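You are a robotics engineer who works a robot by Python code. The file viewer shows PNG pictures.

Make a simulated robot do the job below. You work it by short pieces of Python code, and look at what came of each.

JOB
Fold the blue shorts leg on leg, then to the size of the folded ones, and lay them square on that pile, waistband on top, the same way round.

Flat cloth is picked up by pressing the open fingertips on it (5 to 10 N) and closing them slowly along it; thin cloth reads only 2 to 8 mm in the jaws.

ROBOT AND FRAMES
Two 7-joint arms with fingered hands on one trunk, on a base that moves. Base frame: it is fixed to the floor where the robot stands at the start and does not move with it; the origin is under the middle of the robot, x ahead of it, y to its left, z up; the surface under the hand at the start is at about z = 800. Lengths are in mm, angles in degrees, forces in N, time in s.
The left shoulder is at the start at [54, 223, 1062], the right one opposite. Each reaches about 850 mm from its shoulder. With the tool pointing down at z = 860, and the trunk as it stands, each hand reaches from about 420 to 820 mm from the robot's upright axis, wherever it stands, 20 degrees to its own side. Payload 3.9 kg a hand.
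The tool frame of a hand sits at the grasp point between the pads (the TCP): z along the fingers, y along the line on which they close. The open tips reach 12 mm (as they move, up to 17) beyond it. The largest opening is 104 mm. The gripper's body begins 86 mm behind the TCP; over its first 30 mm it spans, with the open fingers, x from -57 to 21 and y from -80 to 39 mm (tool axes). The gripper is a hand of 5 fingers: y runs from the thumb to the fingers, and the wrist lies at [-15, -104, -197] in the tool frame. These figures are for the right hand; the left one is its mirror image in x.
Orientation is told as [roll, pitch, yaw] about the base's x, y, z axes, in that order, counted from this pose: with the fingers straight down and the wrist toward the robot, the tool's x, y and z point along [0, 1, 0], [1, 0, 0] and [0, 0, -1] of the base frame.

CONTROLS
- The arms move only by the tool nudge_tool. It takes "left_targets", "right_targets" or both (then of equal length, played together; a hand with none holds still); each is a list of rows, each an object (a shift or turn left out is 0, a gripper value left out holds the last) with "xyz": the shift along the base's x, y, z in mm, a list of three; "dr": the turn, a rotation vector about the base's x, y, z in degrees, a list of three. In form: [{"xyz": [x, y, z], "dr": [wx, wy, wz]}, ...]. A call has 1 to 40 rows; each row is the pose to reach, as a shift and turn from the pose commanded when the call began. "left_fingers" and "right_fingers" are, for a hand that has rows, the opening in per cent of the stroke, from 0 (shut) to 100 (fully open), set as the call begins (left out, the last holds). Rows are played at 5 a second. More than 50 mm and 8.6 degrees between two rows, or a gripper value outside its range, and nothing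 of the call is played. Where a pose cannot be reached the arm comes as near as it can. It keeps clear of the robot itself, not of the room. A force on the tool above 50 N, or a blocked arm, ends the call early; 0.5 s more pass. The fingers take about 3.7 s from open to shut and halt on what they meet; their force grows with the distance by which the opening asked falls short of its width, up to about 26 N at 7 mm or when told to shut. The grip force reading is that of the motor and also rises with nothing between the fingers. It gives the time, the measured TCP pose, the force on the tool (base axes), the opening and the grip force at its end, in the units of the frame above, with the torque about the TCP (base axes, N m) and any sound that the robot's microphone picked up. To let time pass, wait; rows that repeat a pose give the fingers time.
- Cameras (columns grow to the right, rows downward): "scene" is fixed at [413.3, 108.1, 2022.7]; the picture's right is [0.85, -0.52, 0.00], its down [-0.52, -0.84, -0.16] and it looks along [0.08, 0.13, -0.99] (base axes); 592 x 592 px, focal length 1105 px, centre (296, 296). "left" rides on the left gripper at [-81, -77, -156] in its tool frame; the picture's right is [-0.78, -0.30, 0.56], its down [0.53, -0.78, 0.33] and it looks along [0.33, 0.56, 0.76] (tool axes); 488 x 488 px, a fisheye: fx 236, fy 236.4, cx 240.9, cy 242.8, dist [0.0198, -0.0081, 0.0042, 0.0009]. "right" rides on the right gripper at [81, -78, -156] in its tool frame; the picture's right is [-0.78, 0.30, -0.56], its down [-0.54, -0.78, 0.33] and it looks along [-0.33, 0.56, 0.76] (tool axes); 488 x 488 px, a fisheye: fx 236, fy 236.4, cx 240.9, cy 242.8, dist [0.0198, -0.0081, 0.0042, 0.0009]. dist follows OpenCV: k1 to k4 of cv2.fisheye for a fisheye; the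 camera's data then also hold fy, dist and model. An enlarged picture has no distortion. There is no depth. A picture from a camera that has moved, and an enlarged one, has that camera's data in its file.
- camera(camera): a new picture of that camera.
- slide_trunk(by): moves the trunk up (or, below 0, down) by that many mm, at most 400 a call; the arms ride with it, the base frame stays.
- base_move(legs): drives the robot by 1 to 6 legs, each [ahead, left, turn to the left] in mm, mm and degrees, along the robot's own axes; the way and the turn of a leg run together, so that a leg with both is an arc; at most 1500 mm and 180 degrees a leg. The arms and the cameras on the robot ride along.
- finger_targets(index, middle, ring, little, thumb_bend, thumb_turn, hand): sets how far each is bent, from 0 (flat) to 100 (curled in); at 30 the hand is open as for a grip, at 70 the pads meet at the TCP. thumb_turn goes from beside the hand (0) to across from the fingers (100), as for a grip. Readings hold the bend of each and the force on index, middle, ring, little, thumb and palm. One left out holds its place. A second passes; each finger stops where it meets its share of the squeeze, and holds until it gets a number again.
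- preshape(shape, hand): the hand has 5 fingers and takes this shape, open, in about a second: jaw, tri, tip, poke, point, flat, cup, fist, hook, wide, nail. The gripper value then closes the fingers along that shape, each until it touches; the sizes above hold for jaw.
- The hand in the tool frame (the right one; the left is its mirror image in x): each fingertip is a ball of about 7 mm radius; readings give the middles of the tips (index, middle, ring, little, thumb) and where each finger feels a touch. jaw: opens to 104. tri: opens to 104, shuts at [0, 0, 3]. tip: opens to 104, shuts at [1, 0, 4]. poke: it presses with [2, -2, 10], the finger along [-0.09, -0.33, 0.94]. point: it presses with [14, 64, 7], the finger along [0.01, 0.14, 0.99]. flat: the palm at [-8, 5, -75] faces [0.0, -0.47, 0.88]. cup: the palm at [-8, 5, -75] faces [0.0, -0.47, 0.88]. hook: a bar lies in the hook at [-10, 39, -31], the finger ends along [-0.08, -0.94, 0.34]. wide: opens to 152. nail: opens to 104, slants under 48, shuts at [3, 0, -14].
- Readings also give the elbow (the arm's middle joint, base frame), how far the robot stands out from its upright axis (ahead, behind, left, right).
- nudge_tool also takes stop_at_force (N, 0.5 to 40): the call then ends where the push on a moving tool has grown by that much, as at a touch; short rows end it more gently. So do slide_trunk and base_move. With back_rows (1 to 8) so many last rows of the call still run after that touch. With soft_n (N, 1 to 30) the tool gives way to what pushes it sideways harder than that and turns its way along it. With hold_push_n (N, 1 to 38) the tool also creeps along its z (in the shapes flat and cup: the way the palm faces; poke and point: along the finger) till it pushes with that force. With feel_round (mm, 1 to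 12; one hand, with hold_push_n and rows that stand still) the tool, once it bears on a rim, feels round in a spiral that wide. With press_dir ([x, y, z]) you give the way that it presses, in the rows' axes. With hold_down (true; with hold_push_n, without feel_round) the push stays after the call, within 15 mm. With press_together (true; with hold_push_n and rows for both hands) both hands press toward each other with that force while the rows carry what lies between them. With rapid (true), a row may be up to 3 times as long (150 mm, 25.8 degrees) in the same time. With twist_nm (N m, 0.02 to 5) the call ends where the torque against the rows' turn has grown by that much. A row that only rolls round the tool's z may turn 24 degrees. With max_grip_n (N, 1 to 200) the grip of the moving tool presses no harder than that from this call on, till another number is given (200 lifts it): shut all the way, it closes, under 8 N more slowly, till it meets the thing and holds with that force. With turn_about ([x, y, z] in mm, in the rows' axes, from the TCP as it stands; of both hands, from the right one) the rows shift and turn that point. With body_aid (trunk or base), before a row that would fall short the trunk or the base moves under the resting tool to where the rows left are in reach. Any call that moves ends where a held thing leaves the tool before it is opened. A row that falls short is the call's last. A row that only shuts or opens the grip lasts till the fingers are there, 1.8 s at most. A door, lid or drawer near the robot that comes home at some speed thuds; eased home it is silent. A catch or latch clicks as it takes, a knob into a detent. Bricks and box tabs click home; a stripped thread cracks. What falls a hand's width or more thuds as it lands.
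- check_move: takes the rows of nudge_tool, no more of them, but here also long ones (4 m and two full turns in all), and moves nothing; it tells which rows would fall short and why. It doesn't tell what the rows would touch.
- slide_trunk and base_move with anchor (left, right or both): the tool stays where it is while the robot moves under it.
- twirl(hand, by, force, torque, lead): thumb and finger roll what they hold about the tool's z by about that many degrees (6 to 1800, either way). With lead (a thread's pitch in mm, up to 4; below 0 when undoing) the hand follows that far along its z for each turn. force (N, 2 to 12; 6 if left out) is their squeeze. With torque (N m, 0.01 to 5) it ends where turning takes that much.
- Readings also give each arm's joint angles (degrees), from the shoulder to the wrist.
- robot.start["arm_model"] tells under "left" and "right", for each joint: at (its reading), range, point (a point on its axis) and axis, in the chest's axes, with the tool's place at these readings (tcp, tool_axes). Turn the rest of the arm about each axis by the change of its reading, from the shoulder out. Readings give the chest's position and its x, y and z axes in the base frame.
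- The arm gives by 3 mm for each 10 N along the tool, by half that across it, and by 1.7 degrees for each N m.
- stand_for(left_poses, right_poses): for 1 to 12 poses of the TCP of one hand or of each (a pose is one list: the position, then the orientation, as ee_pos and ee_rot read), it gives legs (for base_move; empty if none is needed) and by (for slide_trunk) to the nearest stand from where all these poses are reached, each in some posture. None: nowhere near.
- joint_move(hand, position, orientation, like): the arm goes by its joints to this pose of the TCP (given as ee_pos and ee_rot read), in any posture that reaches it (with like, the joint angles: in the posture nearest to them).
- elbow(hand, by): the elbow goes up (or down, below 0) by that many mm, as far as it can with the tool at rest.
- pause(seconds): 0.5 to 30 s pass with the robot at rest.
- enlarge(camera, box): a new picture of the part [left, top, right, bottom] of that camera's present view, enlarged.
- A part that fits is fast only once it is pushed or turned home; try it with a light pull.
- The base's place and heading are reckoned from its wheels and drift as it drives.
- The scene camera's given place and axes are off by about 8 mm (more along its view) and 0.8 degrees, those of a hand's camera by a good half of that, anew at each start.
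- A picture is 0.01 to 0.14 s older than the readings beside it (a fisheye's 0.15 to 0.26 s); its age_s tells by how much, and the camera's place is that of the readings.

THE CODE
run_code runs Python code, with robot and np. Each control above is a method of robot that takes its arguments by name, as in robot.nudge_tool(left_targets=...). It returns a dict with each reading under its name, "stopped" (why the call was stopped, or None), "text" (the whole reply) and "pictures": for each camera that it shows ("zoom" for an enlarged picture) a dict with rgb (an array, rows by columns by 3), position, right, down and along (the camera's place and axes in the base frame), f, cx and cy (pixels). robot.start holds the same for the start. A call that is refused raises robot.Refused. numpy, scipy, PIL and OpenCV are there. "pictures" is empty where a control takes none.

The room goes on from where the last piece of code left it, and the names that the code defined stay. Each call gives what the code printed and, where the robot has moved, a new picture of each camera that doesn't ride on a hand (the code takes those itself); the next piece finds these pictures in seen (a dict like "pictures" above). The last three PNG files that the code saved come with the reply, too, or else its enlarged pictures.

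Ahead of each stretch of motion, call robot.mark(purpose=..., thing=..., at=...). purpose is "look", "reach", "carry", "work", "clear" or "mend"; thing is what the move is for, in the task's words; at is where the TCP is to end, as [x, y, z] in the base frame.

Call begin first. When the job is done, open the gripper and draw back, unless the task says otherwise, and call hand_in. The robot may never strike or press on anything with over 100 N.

Request:
begin()

```text
The code runs in /workdir/runs/start0.
time: 0.0
left_ee_pos: [430.5, 377.3, 1076.3]
left_ee_rot: [-0.1, 0.0, 0.1]
left_wrist_force: [0.0, 0.0, 0.0]
left_ft_torque: [0.0, 0.0, 0.0]
left_grip_width: 103.8
left_grip_force: 0.0
left_shape: jaw
left_bend: [30.0, 30.0, 30.0, 30.0, 30.0, 97.0]
left_finger forces: [0.0, 0.1, 0.0, 0.0, 0.0, 0.0]
left_fingertips: [[-5.9, 57.4, 3.2], [11.4, 59.4, 4.2], [28.4, 59.9, 0.1], [43.2, 57.3, -18.9], [-0.2, -58.6, 2.8]]
left_joint angles: [107.5, 77.2, -56.4, 112.6, 86.6, -97.7, 33.5]
left_elbow: [140.0, 539.0, 1086.0]
right_ee_pos: [433.1, -53.5, 1027.5]
right_ee_rot: [0.0, 0.2, 0.0]
right_wrist_force: [0.0, 0.0, 0.0]
right_ft_torque: [0.0, 0.0, 0.0]
right_grip_width: 103.8
right_grip_force: 0.0
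right_shape: jaw
right_bend: [30.0, 30.0, 30.0, 30.0, 30.0, 97.0]
right_finger forces: [0.0, 0.0, 0.0, 0.0, 0.1, 0.0]
right_fingertips: [[6.2, 58.1, 3.6], [-11.3, 58.3, 4.2], [-29.4, 59.6, 0.7], [-43.0, 57.1, -19.5], [0.4, -58.7, 2.5]]
right_joint angles: [120.8, 29.9, -80.3, 119.2, -100.3, 98.0, -92.5]
right_elbow: [325.0, -369.0, 1175.0]
trunk travel left (down, up): [-185.0, 207.0]
robot x, y, heading: [-1.0, 0.9, -0.0]
stands out: [510.0, 420.0, 610.0, 430.0]
chest position: [15.5, 1.5, 1067.2]
chest axes: [[0.9882, -0.0002, -0.1535], [0.0, 1.0, -0.0014], [0.1535, 0.0014, 0.9882]]
at 0 s; pictures: scene
```

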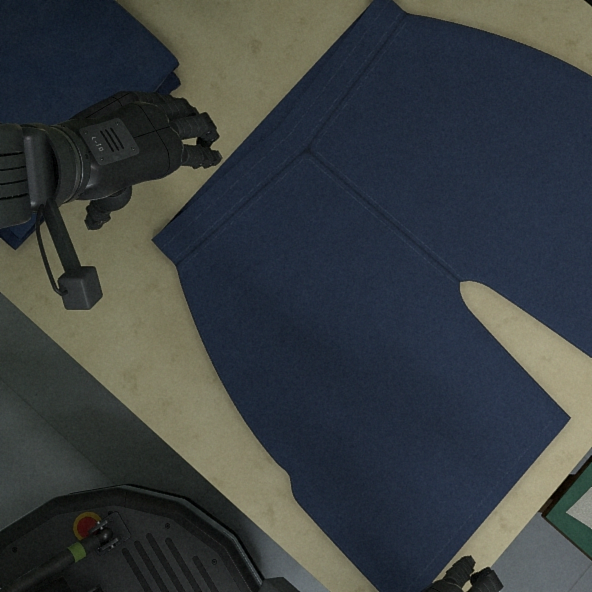

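```python
import numpy as np, cv2
from PIL import Image
print(robot.start.keys())
print(robot.start['text'][:200] if 'text' in robot.start else '')
P={}
for c in ['scene','left','right']:
    r=robot.camera(camera=c)
    P[c]=r['pictures'][c]
    print(c,{k:(v if k!='rgb' else v.shape) for k,v in P[c].items()})
    Image.fromarray(P[c]['rgb']).resize((976,976),Image.LANCZOS).save(f'{c}0.png')
print(robot.start['arm_model'])
```

```text
dict_keys(['stopped', 'text', 'time', 'left_ee_pos', 'left_ee_rot', 'left_wrist_force', 'left_ft_torque', 'left_grip_width', 'left_grip_force', 'left_shape', 'left_bend', 'left_finger forces', 'left_fingertips', 'left_joint angles', 'left_elbow', 'right_ee_pos', 'right_ee_rot', 'right_wrist_force', 'right_ft_torque', 'right_grip_width', 'right_grip_force', 'right_shape', 'right_bend', 'right_finger forces', 'right_fingertips', 'right_joint angles', 'right_elbow', 'trunk travel left (down, up)', 'robot x, y, heading', 'stands out', 'chest position', 'chest axes', 'pictures', 'arm_model'])
time: 0.0
left_ee_pos: [430.5, 377.3, 1076.3]
left_ee_rot: [-0.1, 0.0, 0.1]
left_wrist_force: [0.0, 0.0, 0.0]
left_ft_torque: [0.0, 0.0, 0.0]
left_grip_width: 103.8
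left_grip_force: 0.0
left_shape: ja
scene {'position': array([ 413.3,  108.1, 2022.7]), 'right': array([ 0.8515, -0.5243,  0.    ]), 'down': array([-0.5179, -0.8411, -0.1556]), 'along': array([ 0.0816,  0.1325, -0.9878]), 'f': 1104.7, 'cx': 296.0, 'cy': 296.0, 'age_s': 0.021, 'rgb': (592, 592, 3)}
left {'position': array([ 353. ,  296.8, 1232.1]), 'right': array([-0.2958, -0.7774, -0.555 ]), 'down': array([-0.7774,  0.5336, -0.3331]), 'along': array([ 0.5551,  0.333 , -0.7622]), 'f': 236.0, 'cx': 240.9, 'cy': 242.8, 'fy': 236.4, 'dist': array([ 0.0198, -0.0081,  0.0042,  0.0009]), 'model': 'fisheye', 'age_s': 0.158, 'rgb': (488, 488, 3)}
right {'position': array([ 356.2,   28.1, 1183.6]), 'right': array([ 0.2973, -0.7766,  0.5553]), 'down': array([-0.7784, -0.5341, -0.3301]), 'along': array([ 0.5529, -0.3341, -0.7632]), 'f': 236.0, 'cx': 240.9, 'cy': 242.8, 'fy': 236.4, 'dist': array([ 0.0198, -0.0081,  0.0042,  0.0009]), 'model': 'fisheye', 'age_s': 0.197, 'rgb': (488, 488, 3)}
{'left': {'at': [107.45, 77.22, -56.36, 112.58, 86.63, -97.75, 33.45], 'range': [[-66.0, 170.0], [-23.0, 147.0], [-147.0, 147.0], [2.0, 144.0], [-164.0, 164.0], [-115.0, 115.0], [-172.0, 172.0]], 'point': [[38.6, 152.1, 0.7], [38.6, 221.6, 0.8], [59.3, 317.4, 7.5], [119.8, 537.3, 38.5], [174.8, 501.2, 112.2], [273.5, 389.0, 253.5], [312.9, 389.1, 215.2]], 'axis': [[0.0002, -1.0, -0.0014], [-0.3011, -0.0014, 0.9536], [-0.2108, -0.9752, -0.068], [0.7659, -0.1215, -0.6314], [-0.48, 0.5453, -0.6872], [-0.3821, -0.8351, -0.3958], [-0.7178, -0.0016, 0.6963]], 'slides': [False, False, False, False, False, False, False], 'tcp': [407.1, 374.3, 74.7], 'tool_axes': [[-0.0021, 1.0, 0.0002], [0.988, 0.002, 0.1542], [0.1542, 0.0005, -0.988]]}, 'right': {'at': [120.77, 29.86, -80.29, 119.16, -100.26, 98.0, -92.48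], 'range': [[-66.0, 170.0], [-23.0, 147.0], [-147.0, 147.0], [2.0, 144.0], [-164.0, 164.0], [-115.0, 115.0], [-172.0, 172.0]], 'point': [[38.6, -155.0, 0.3], [38.7, -224.5, 0.2], [111.9, -273.5, 43.8], [289.3, -370.7, 153.5], [298.8, -275.4, 177.8], [284.3, -72.0, 204.7], [323.7, -71.9, 166.3]], 'axis': [[0.0002, -1.0, -0.0014], [0.5126, 0.0013, -0.8586], [0.7448, -0.4983, 0.4439], [-0.5773, -0.1475, 0.8031], [-0.0705, 0.9889, 0.1309], [-0.6976, 0.0449, -0.715], [0.7158, 0.0027, -0.6983]], 'slides': [False, False, False, False, False, False, False], 'tcp': [417.4, -56.4, 25.6], 'tool_axes': [[-0.0008, 1.0, 0.003], [0.9885, 0.0004, 0.1515], [0.1515, 0.0031, -0.9885]]}}
at 0 s; pictures: scene0.png, left0.png, right0.png
```

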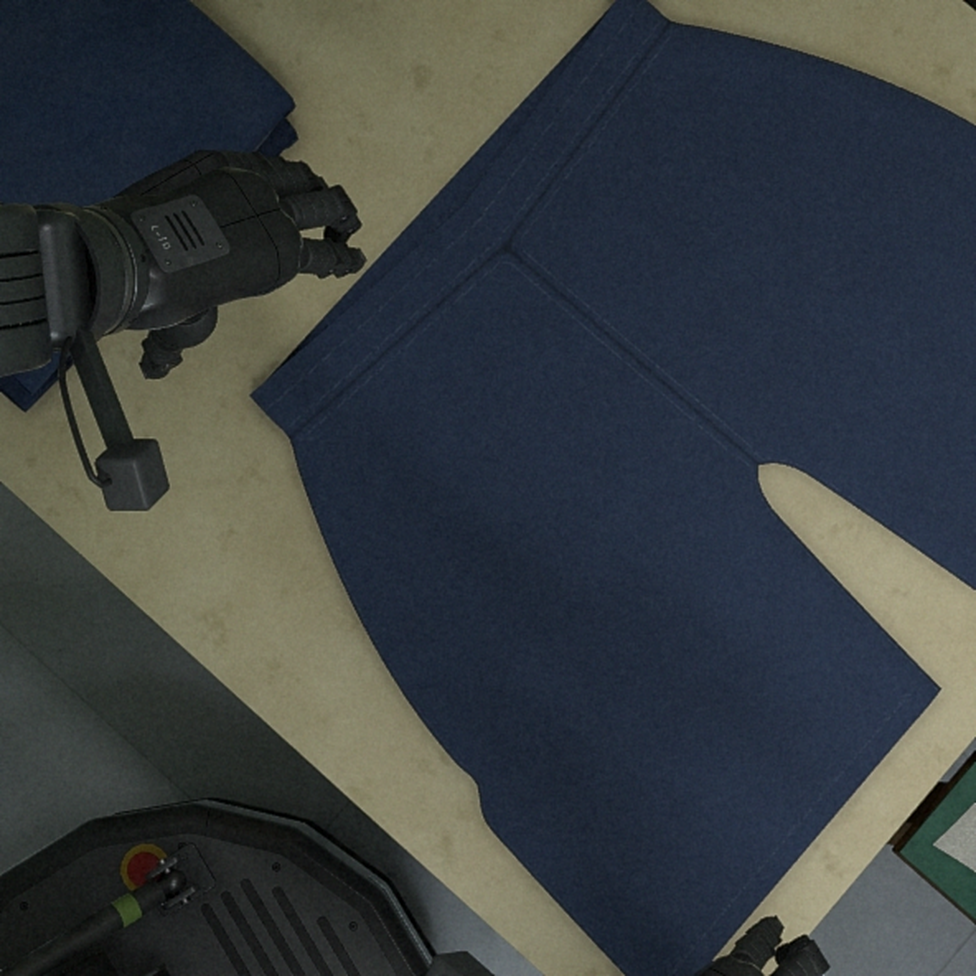

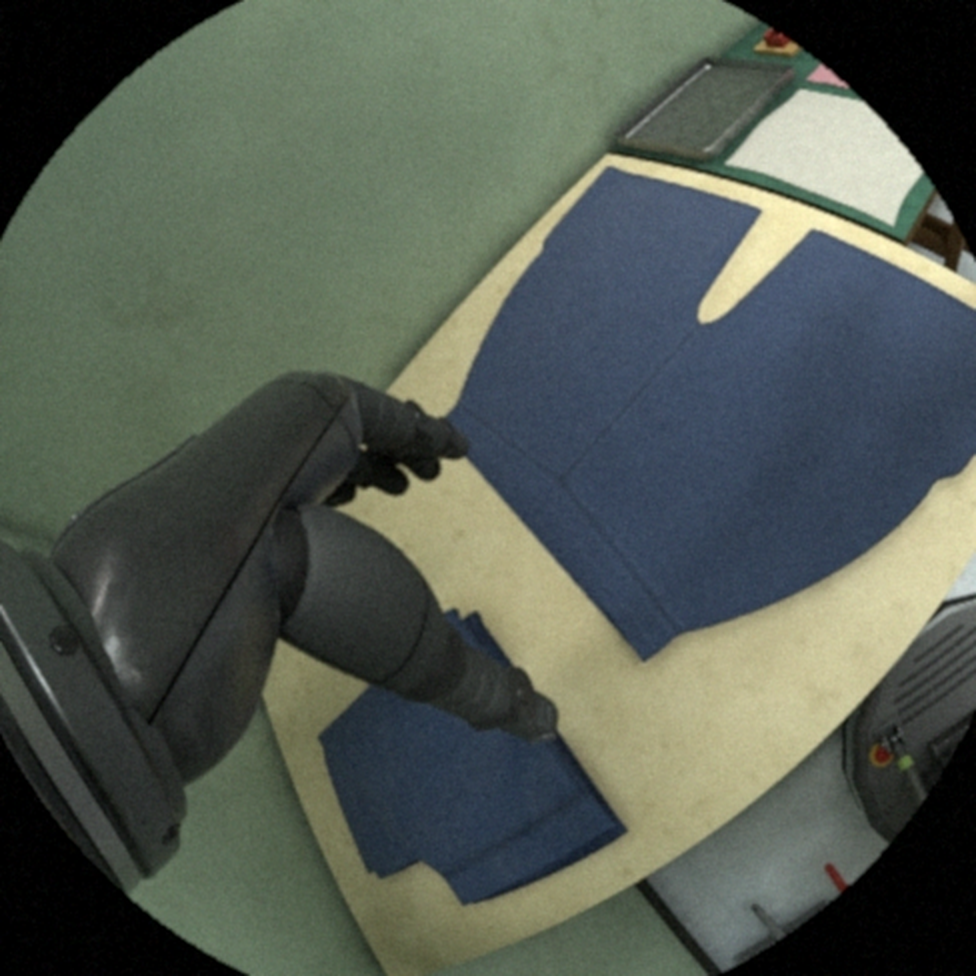

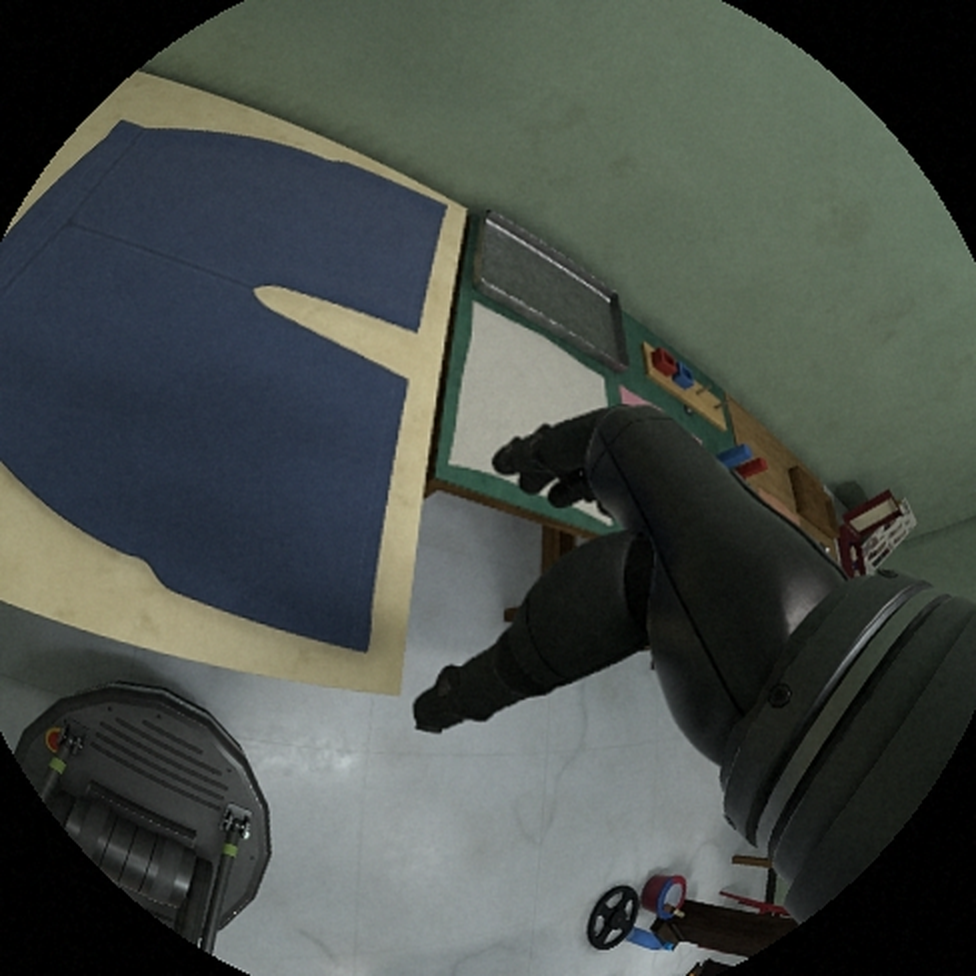

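```python
def proj(p,X):
    X=np.asarray(X,float)
    d=X-p['position']
    x=d@p['right'];y=d@p['down'];z=d@p['along']
    if p.get('model')=='fisheye':
        r=np.hypot(x,y)+1e-9;th=np.arctan2(r,z);k=p['dist']
        td=th*(1+k[0]*th**2+k[1]*th**4+k[2]*th**6+k[3]*th**8)
        return np.stack([p['cx']+p['f']*td*x/r,p['cy']+p['fy']*td*y/r],-1)
    return np.stack([p['cx']+p['f']*x/z,p['cy']+p.get('fy',p['f'])*y/z],-1)
def ray(p,u,v):
    a=(u-p['cx'])/p['f'];b=(v-p['cy'])/p.get('fy',p['f'])
    if p.get('model')=='fisheye':
        td=np.hypot(a,b);th=td;k=p['dist']
        for i in range(20): th=td/(1+k[0]*th**2+k[1]*th**4+k[2]*th**6+k[3]*th**8)
        d=np.sin(th)*(a*p['right']+b*p['down'])/td+np.cos(th)*p['along']
    else: d=a*p['right']+b*p['down']+p['along']
    return d/np.linalg.norm(d)
def onz(p,u,v,z=800):
    d=ray(p,u,v);return p['position']+d*(z-p['position'][2])/d[2]
def ortho(p,z=800,xr=(100,1100),yr=(-200,900),s=1.0,grid=100,gain=1.0):
    xs=np.arange(xr[1],xr[0],-1/s);ys=np.arange(yr[1],yr[0],-1/s)
    Y,X=np.meshgrid(ys,xs)
    uv=proj(p,np.stack([X,Y,np.full_like(X,z)],-1)).astype(np.float32)
    im=cv2.remap(p['rgb'],uv[...,0],uv[...,1],cv2.INTER_CUBIC)
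    im=np.clip(im.astype(float)*gain,0,255).astype(np.uint8).copy()
    if grid:
        ov=im.copy()
        for x in range(int(np.ceil(xr[0]/grid))*grid,xr[1]+1,grid):
            r=int((xr[1]-x)*s);cv2.line(ov,(0,r),(im.shape[1],r),(255,255,0),1)
        for y in range(int(np.ceil(yr[0]/grid))*grid,yr[1]+1,grid):
            c=int((yr[1]-y)*s);cv2.line(ov,(c,0),(c,im.shape[0]),(255,255,0),1)
        im=cv2.addWeighted(ov,0.3,im,0.7,0)
        for x in range(int(np.ceil(xr[0]/grid))*grid,xr[1]+1,grid):
            cv2.putText(im,str(x),(2,int((xr[1]-x)*s)-2),0,0.4,(255,60,60),1)
        for y in range(int(np.ceil(yr[0]/grid))*grid,yr[1]+1,grid):
            cv2.putText(im,str(y),(int((yr[1]-y)*s)+2,12),0,0.4,(255,60,60),1)
    return im
def save(im,n): Image.fromarray(im).save(n)
for c in P: save(ortho(P[c],xr=(0,1100),yr=(-300,900),gain=1.4),f'o_{c}.png')
```

```text
at 0 s; pictures: o_scene.png, o_left.png, o_right.png
```

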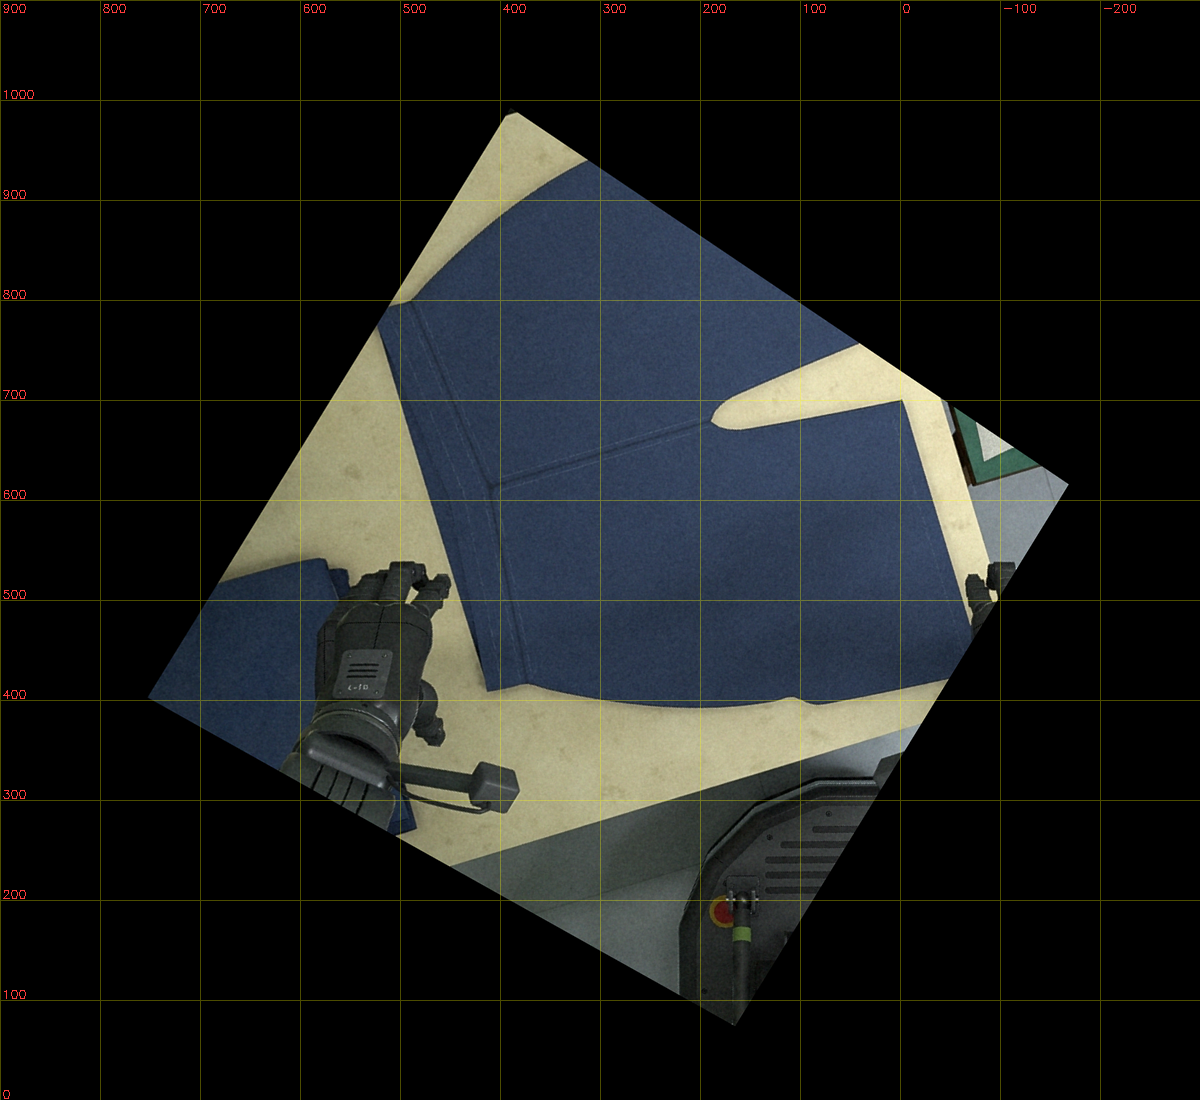

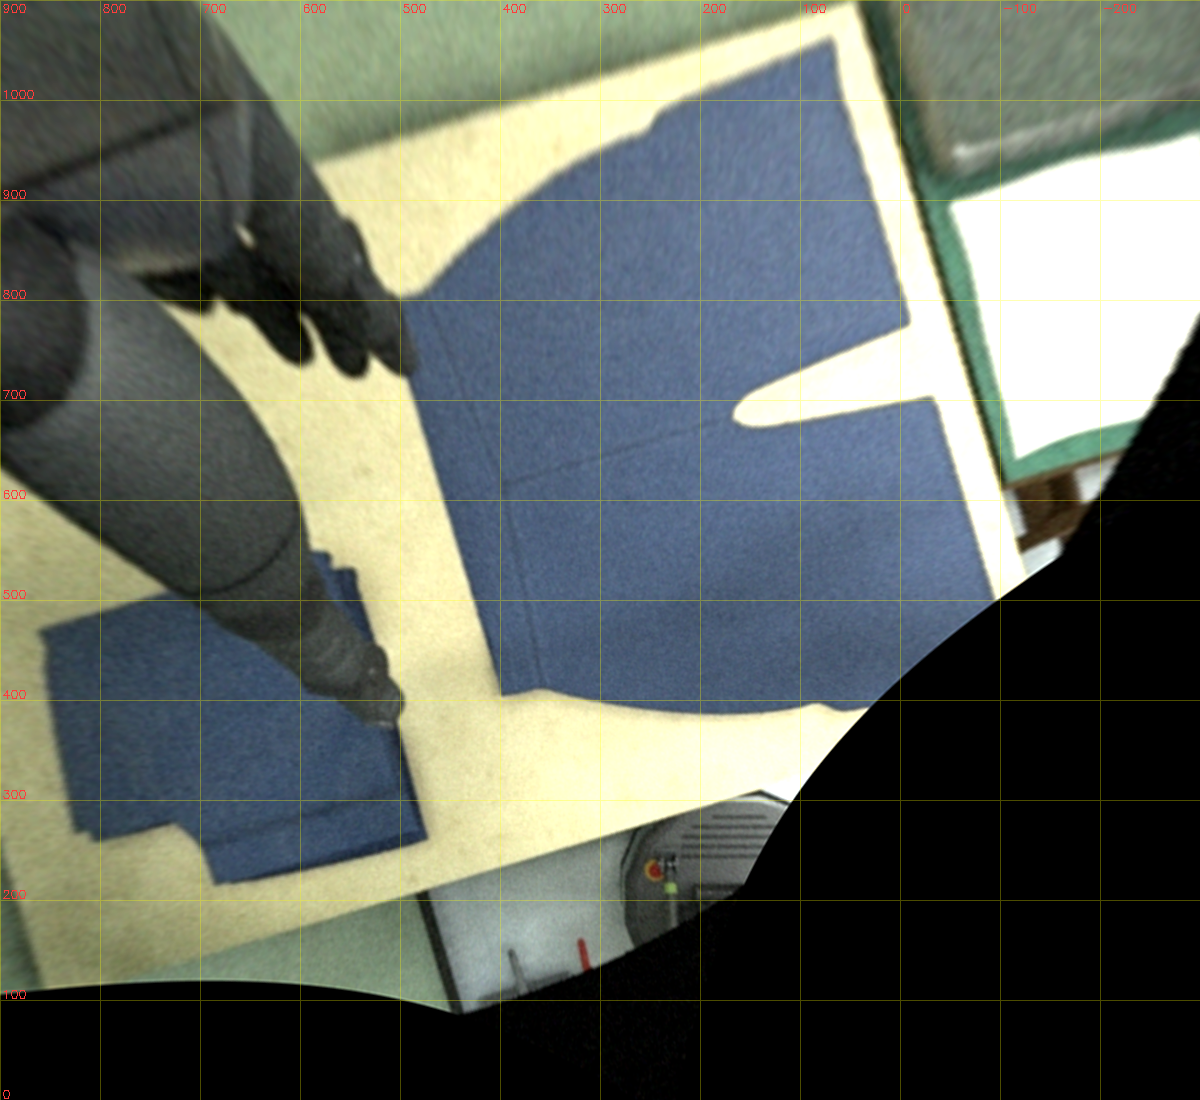

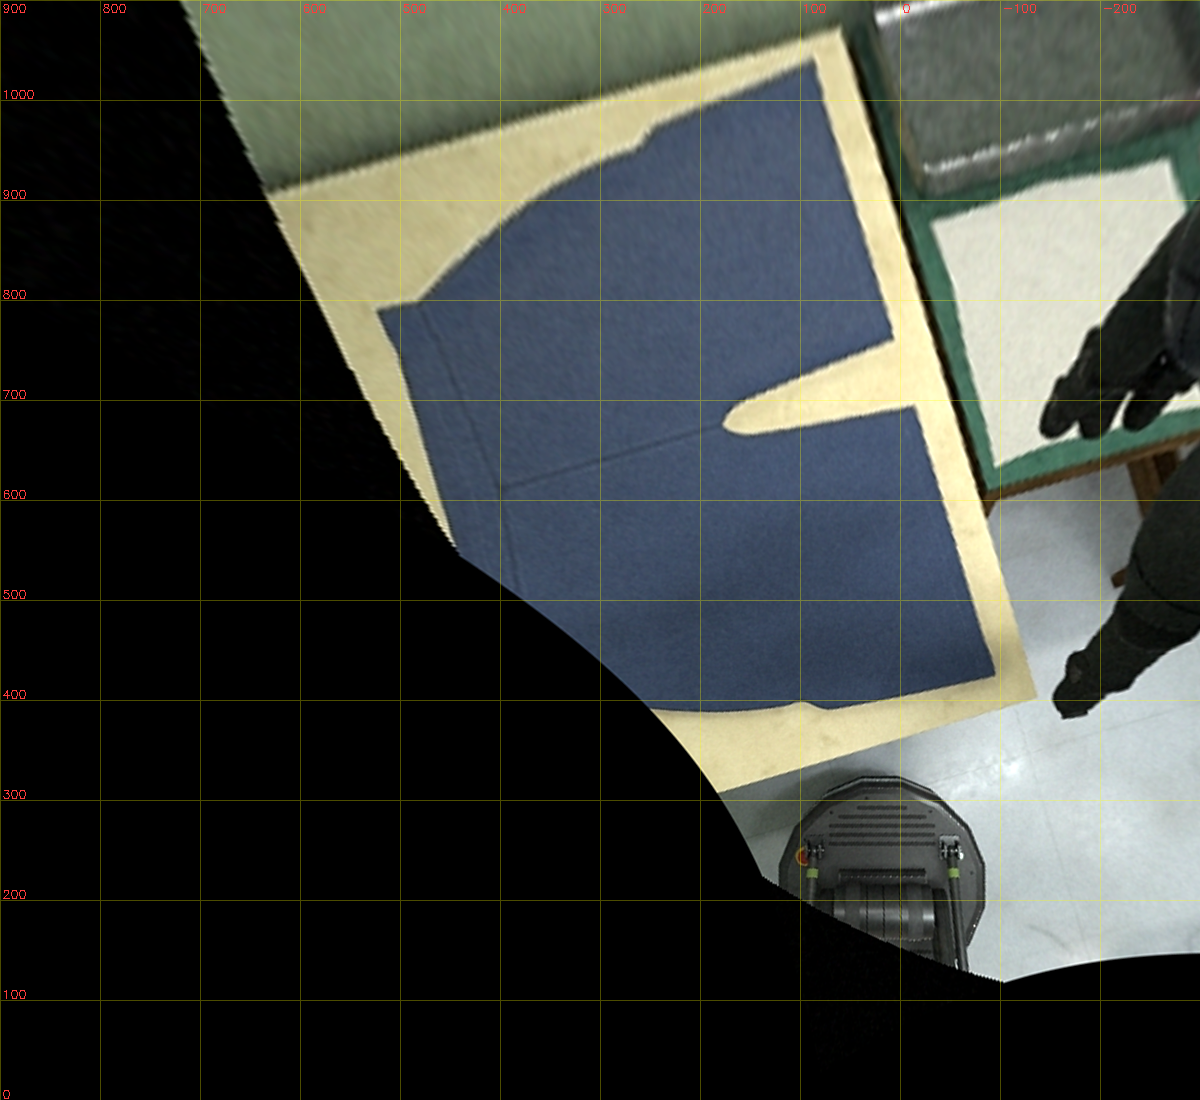

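```python
r=robot.enlarge(camera='left',box=[140,285,330,475]);Z1=r['pictures']['zoom']
print({k:(v if k!='rgb' else v.shape) for k,v in Z1.items()})
def br(im,g=0.6): return (255*(im/255.)**g).astype(np.uint8)
save(cv2.resize(br(Z1['rgb']),(976,976),interpolation=cv2.INTER_CUBIC),'z1.png')
r=robot.enlarge(camera='scene',box=[0,0,260,260]);Z2=r['pictures']['zoom']
save(cv2.resize(br(Z2['rgb']),(976,976),interpolation=cv2.INTER_CUBIC),'z2.png')
r=robot.enlarge(camera='scene',box=[140,0,440,300]);Z3=r['pictures']['zoom']
save(cv2.resize(br(Z3['rgb']),(976,976),interpolation=cv2.INTER_CUBIC),'z3.png')
```

```text
{'position': array([ 353. ,  296.8, 1232.1]), 'right': array([-0.2958, -0.7774, -0.555 ]), 'down': array([-0.7774,  0.5336, -0.3331]), 'along': array([ 0.5551,  0.333 , -0.7622]), 'f': 342.9, 'cx': 260.3, 'cy': -62.1, 'age_s': 0.158, 'rgb': (488, 488, 3)}
at 0 s; pictures: z1.png, z2.png, z3.png
```

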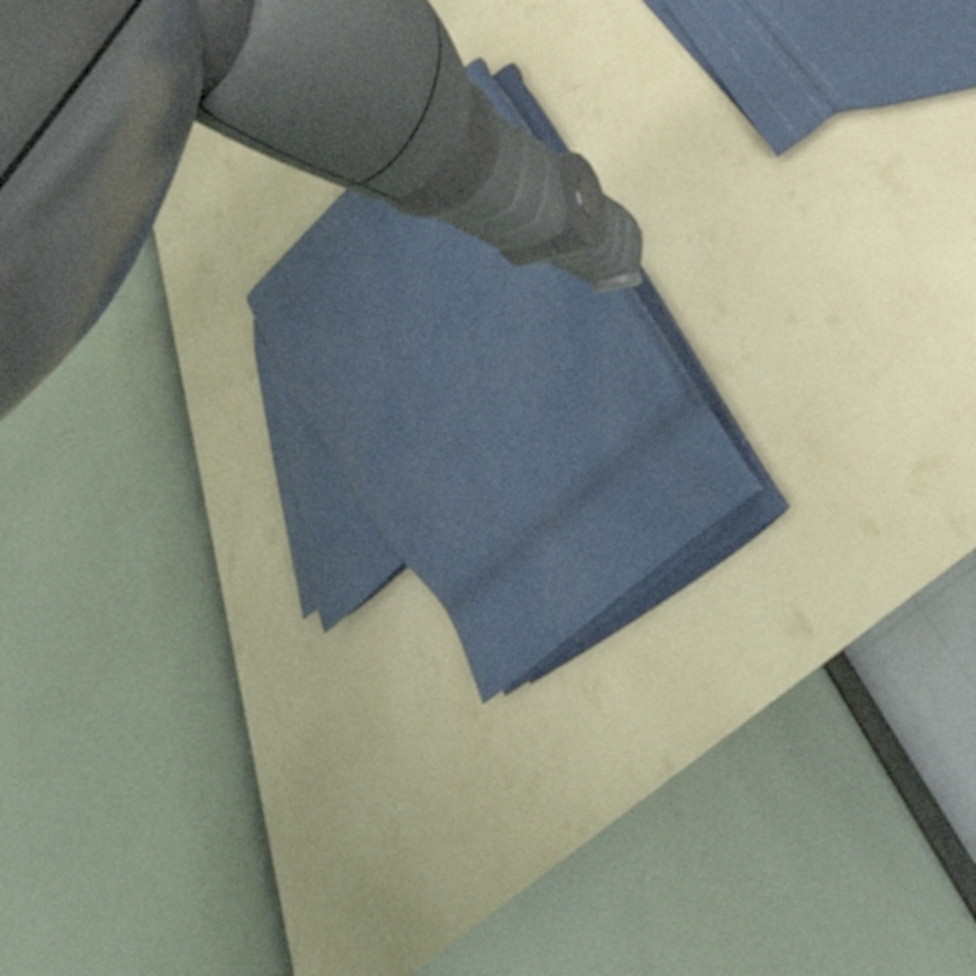

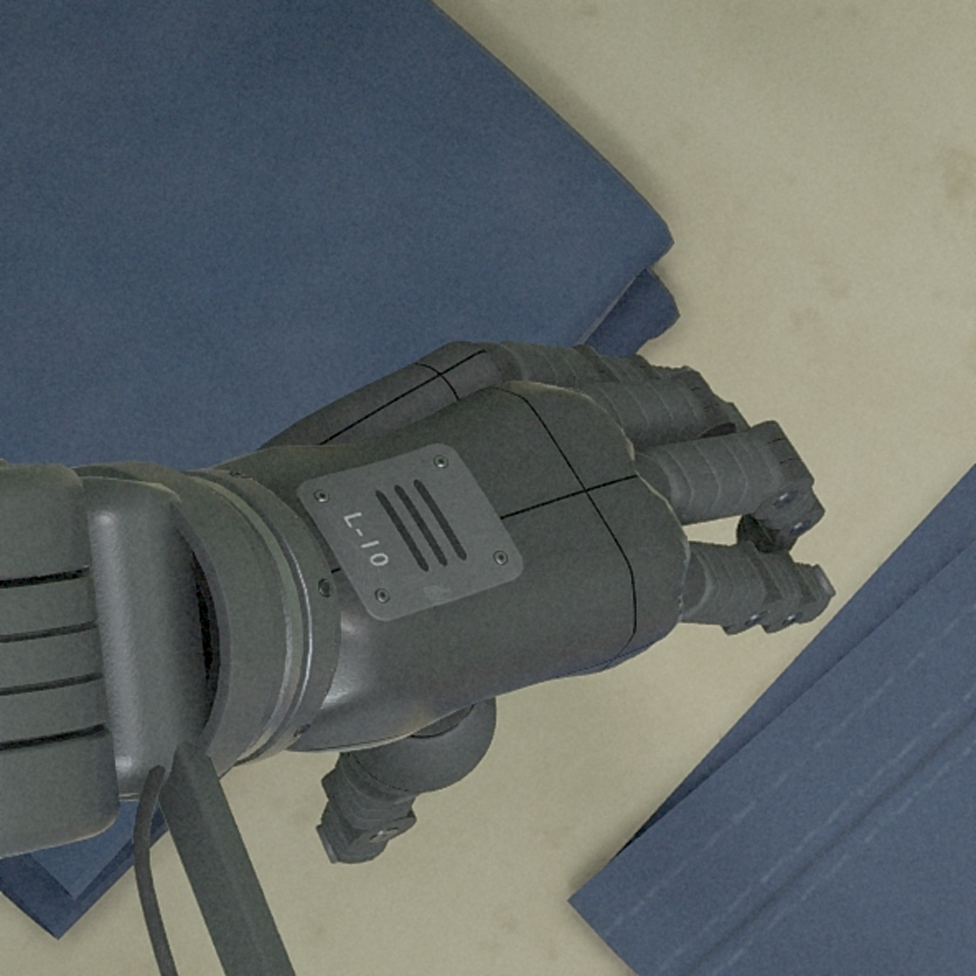

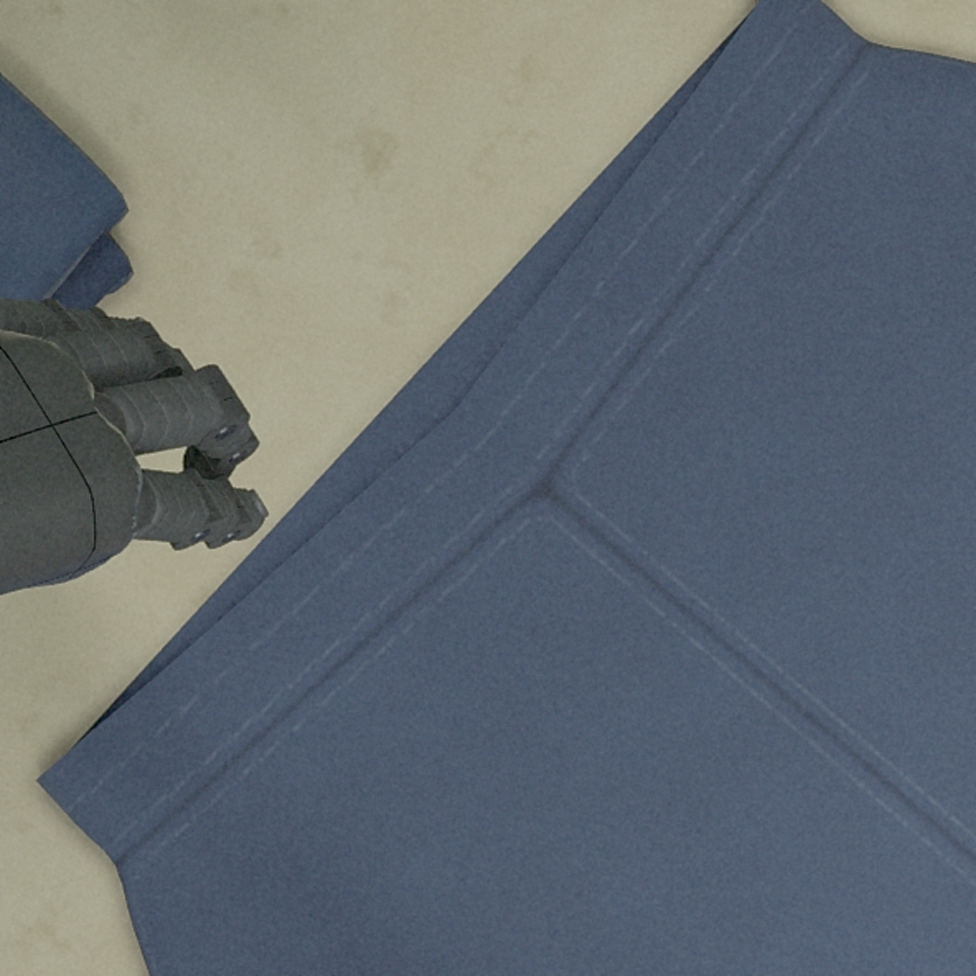

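```python
def tri(obs):
    A=np.zeros((3,3));b=np.zeros(3)
    for p,u,v in obs:
        d=ray(p,u,v);M=np.eye(3)-np.outer(d,d);A+=M;b+=M@p['position']
    X=np.linalg.solve(A,b)
    return X,[np.round(proj(p,X)-[u,v],1) for p,u,v in obs]
S,L,R=P['scene'],P['left'],P['right']
print('crotch',tri([(S,460,283),(L,349.5,160),(R,126.5,145)]))
print('near inner hem',tri([(S,570.5,417.5),(L,405.5,114.5),(R,204,189.5)]))
print('waist T',tri([(S,309,150),(L,283,241),(R,35,112)]))
print('near waist',tri([(S,152,239),(L,322,330)]))
TH=np.radians(16.0)
U=np.array([np.cos(TH),np.sin(TH),0]);V=np.array([-np.sin(TH),np.cos(TH),0]);Zv=np.array([0,0,1.])
def T2B(u,v,z): return u*U+v*V+z*Zv
def B2T(X): X=np.asarray(X,float);return np.array([X@U,X@V,X[2]])
def tp(p):
    q=dict(p)
    for k in ['position','right','down','along']: q[k]=B2T(p[k])
    return q
def orthoT(p,z=800,ur=(300,1100),vr=(-300,850),s=1.0,grid=100,g=0.7):
    q=tp(p);q['rgb']=br(p['rgb'],g)
    return ortho(q,z,ur,vr,s,grid)
save(orthoT(S),'a.png');save(orthoT(R),'b.png');save(orthoT(Z1,z=815,ur=(300,800),vr=(200,850),s=1.8,grid=50),'c.png')
```

```text
crotch (array([673.96173532, 177.3480475 , 809.72204611]), [array([2.9, 9. ]), array([-1.7,  3.2]), array([ 0.6, -3.5])])
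near inner hem (array([690.09421499,  -9.94946837, 815.71257532]), [array([-0.4, 10.9]), array([-2.1,  2. ]), array([ 0.6, -3.6])])
waist T (array([615.24881366, 401.86201164, 793.04186097]), [array([2.6, 6.5]), array([-3.7,  1.1]), array([0.1, 0.2])])
near waist (array([408.8636804 , 410.60946852, 776.89536592]), [array([2.8, 6.3]), array([-3.9,  1.3])])
at 0 s; pictures: a.png, b.png, c.png
```

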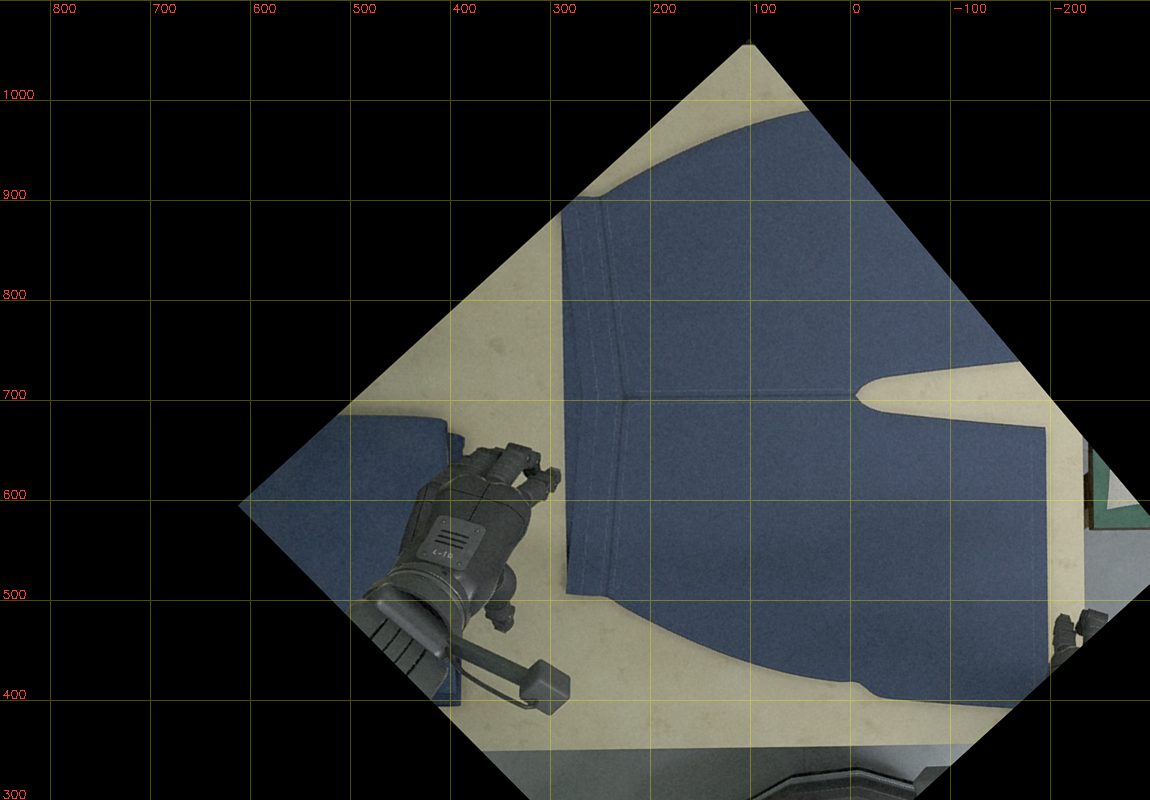

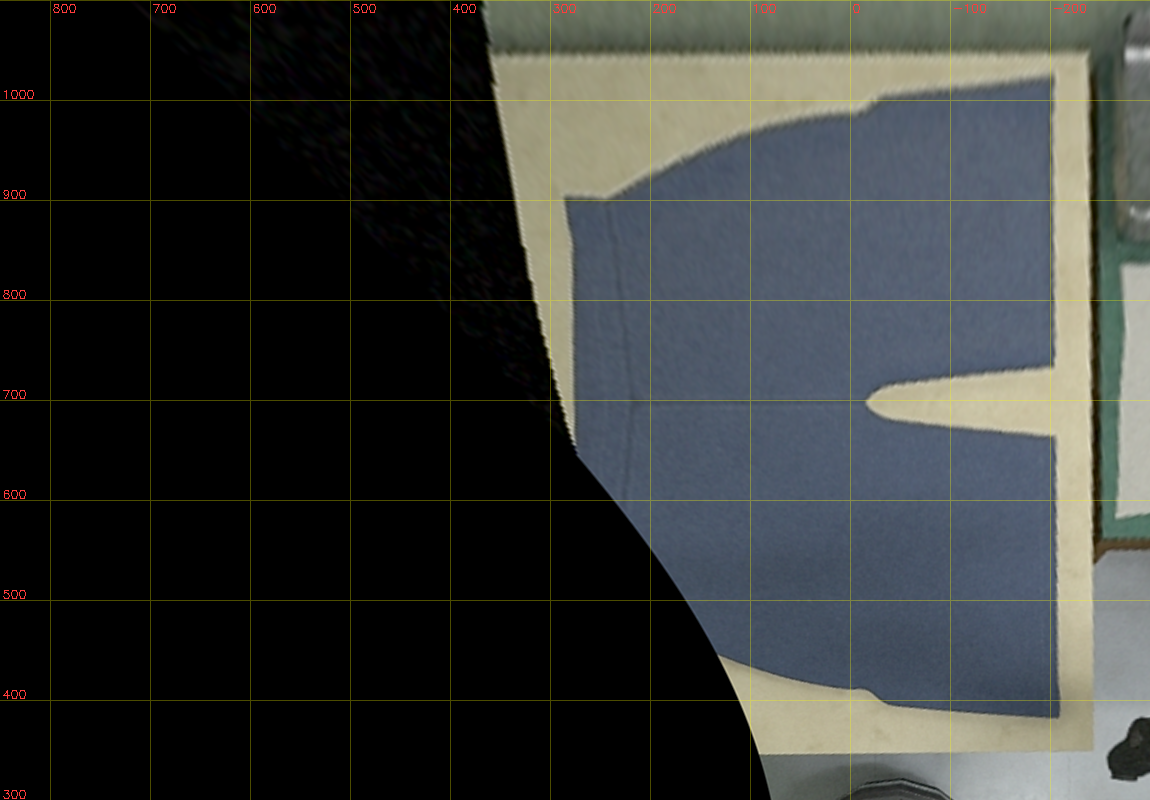

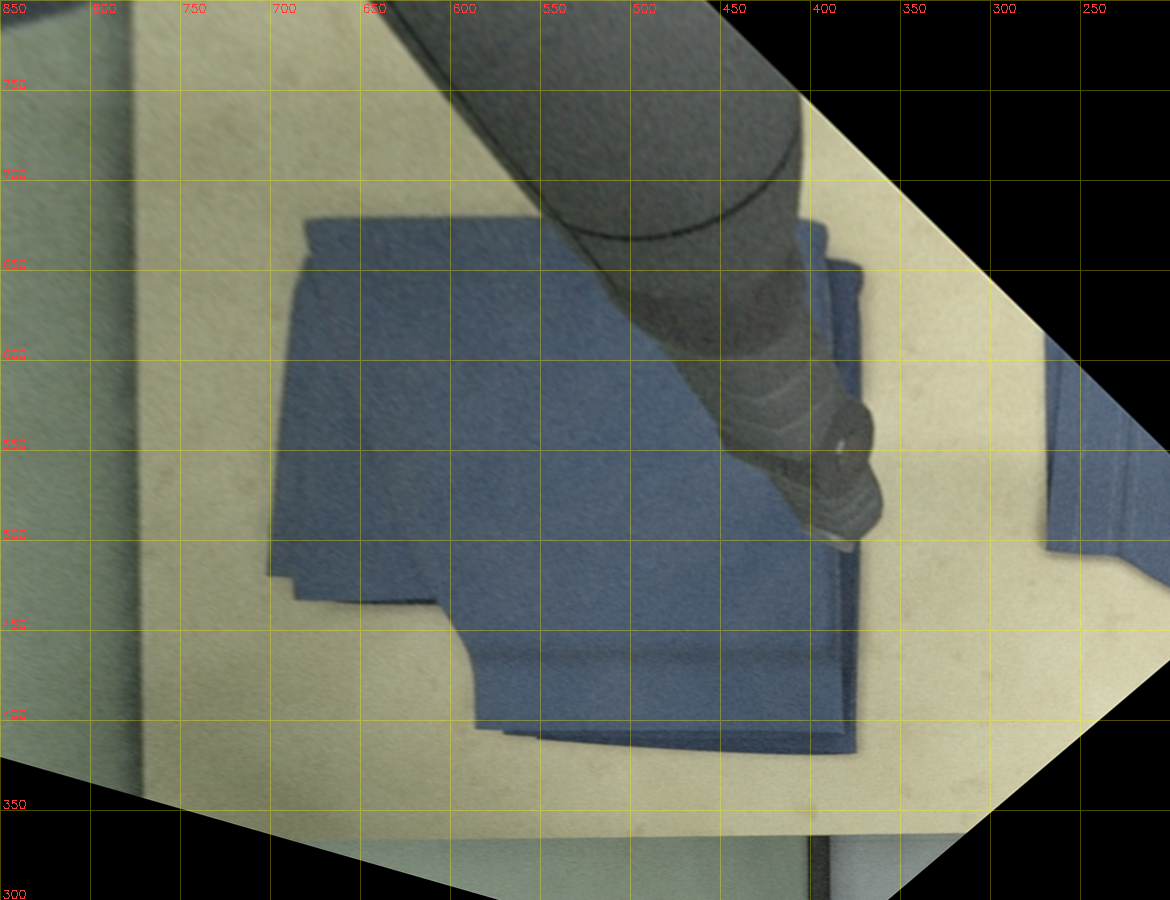

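```python
def pose(u,v,z,yaw=0,pitch=0,roll=0): return [float(a) for a in T2B(u,v,z)]+[roll,pitch,yaw+16.0]
for nm,l,r in [('far',[pose(875,255,810)],[pose(995,-170,810)]),
               ('far+near',[pose(875,255,810),pose(520,255,810)],[pose(995,-170,810),pose(410,-170,810)]),
               ('near',[pose(520,255,810)],[pose(410,-170,810)]),
               ('pile',[pose(680,650,850)],[pose(680,430,850)])]:
    try:
        o=robot.stand_for(left_poses=l,right_poses=r);print(nm,{k:v for k,v in o.items() if k!='pictures'})
    except Exception as e: print(nm,e)
save(orthoT(L,z=0,ur=(-600,1200),vr=(-900,1100),s=0.5),'a.png');save(orthoT(R,z=0,ur=(-600,1200),vr=(-1200,800),s=0.5),'b.png')
r=robot.enlarge(camera='right',box=[0,290,180,470]);Z4=r['pictures']['zoom']
save(cv2.resize(br(Z4['rgb']),(976,976),interpolation=cv2.INTER_CUBIC),'z3.png')
```

```text
far {'stopped': None, 'text': 'legs: [[225.0, 150.0, 0.0], [0.0, 0.0, 30.0]]\nby: 0.0', 'legs': [[225.0, 150.0, 0.0], [0.0, 0.0, 30.0]], 'by': 0.0}
far+near {'stopped': None, 'text': 'legs: [[300.0, 225.0, 0.0], [0.0, 0.0, 30.0]]\nby: 200.0', 'legs': [[300.0, 225.0, 0.0], [0.0, 0.0, 30.0]], 'by': 200.0}
near {'stopped': None, 'text': 'legs: []\nby: 0.0', 'legs': [], 'by': 0.0}
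pile {'stopped': None, 'text': 'legs: [[150.0, 375.0, 0.0]]\nby: 0.0', 'legs': [[150.0, 375.0, 0.0]], 'by': 0.0}
at 0 s; pictures: scene, a.png, b.png, z3.png
```

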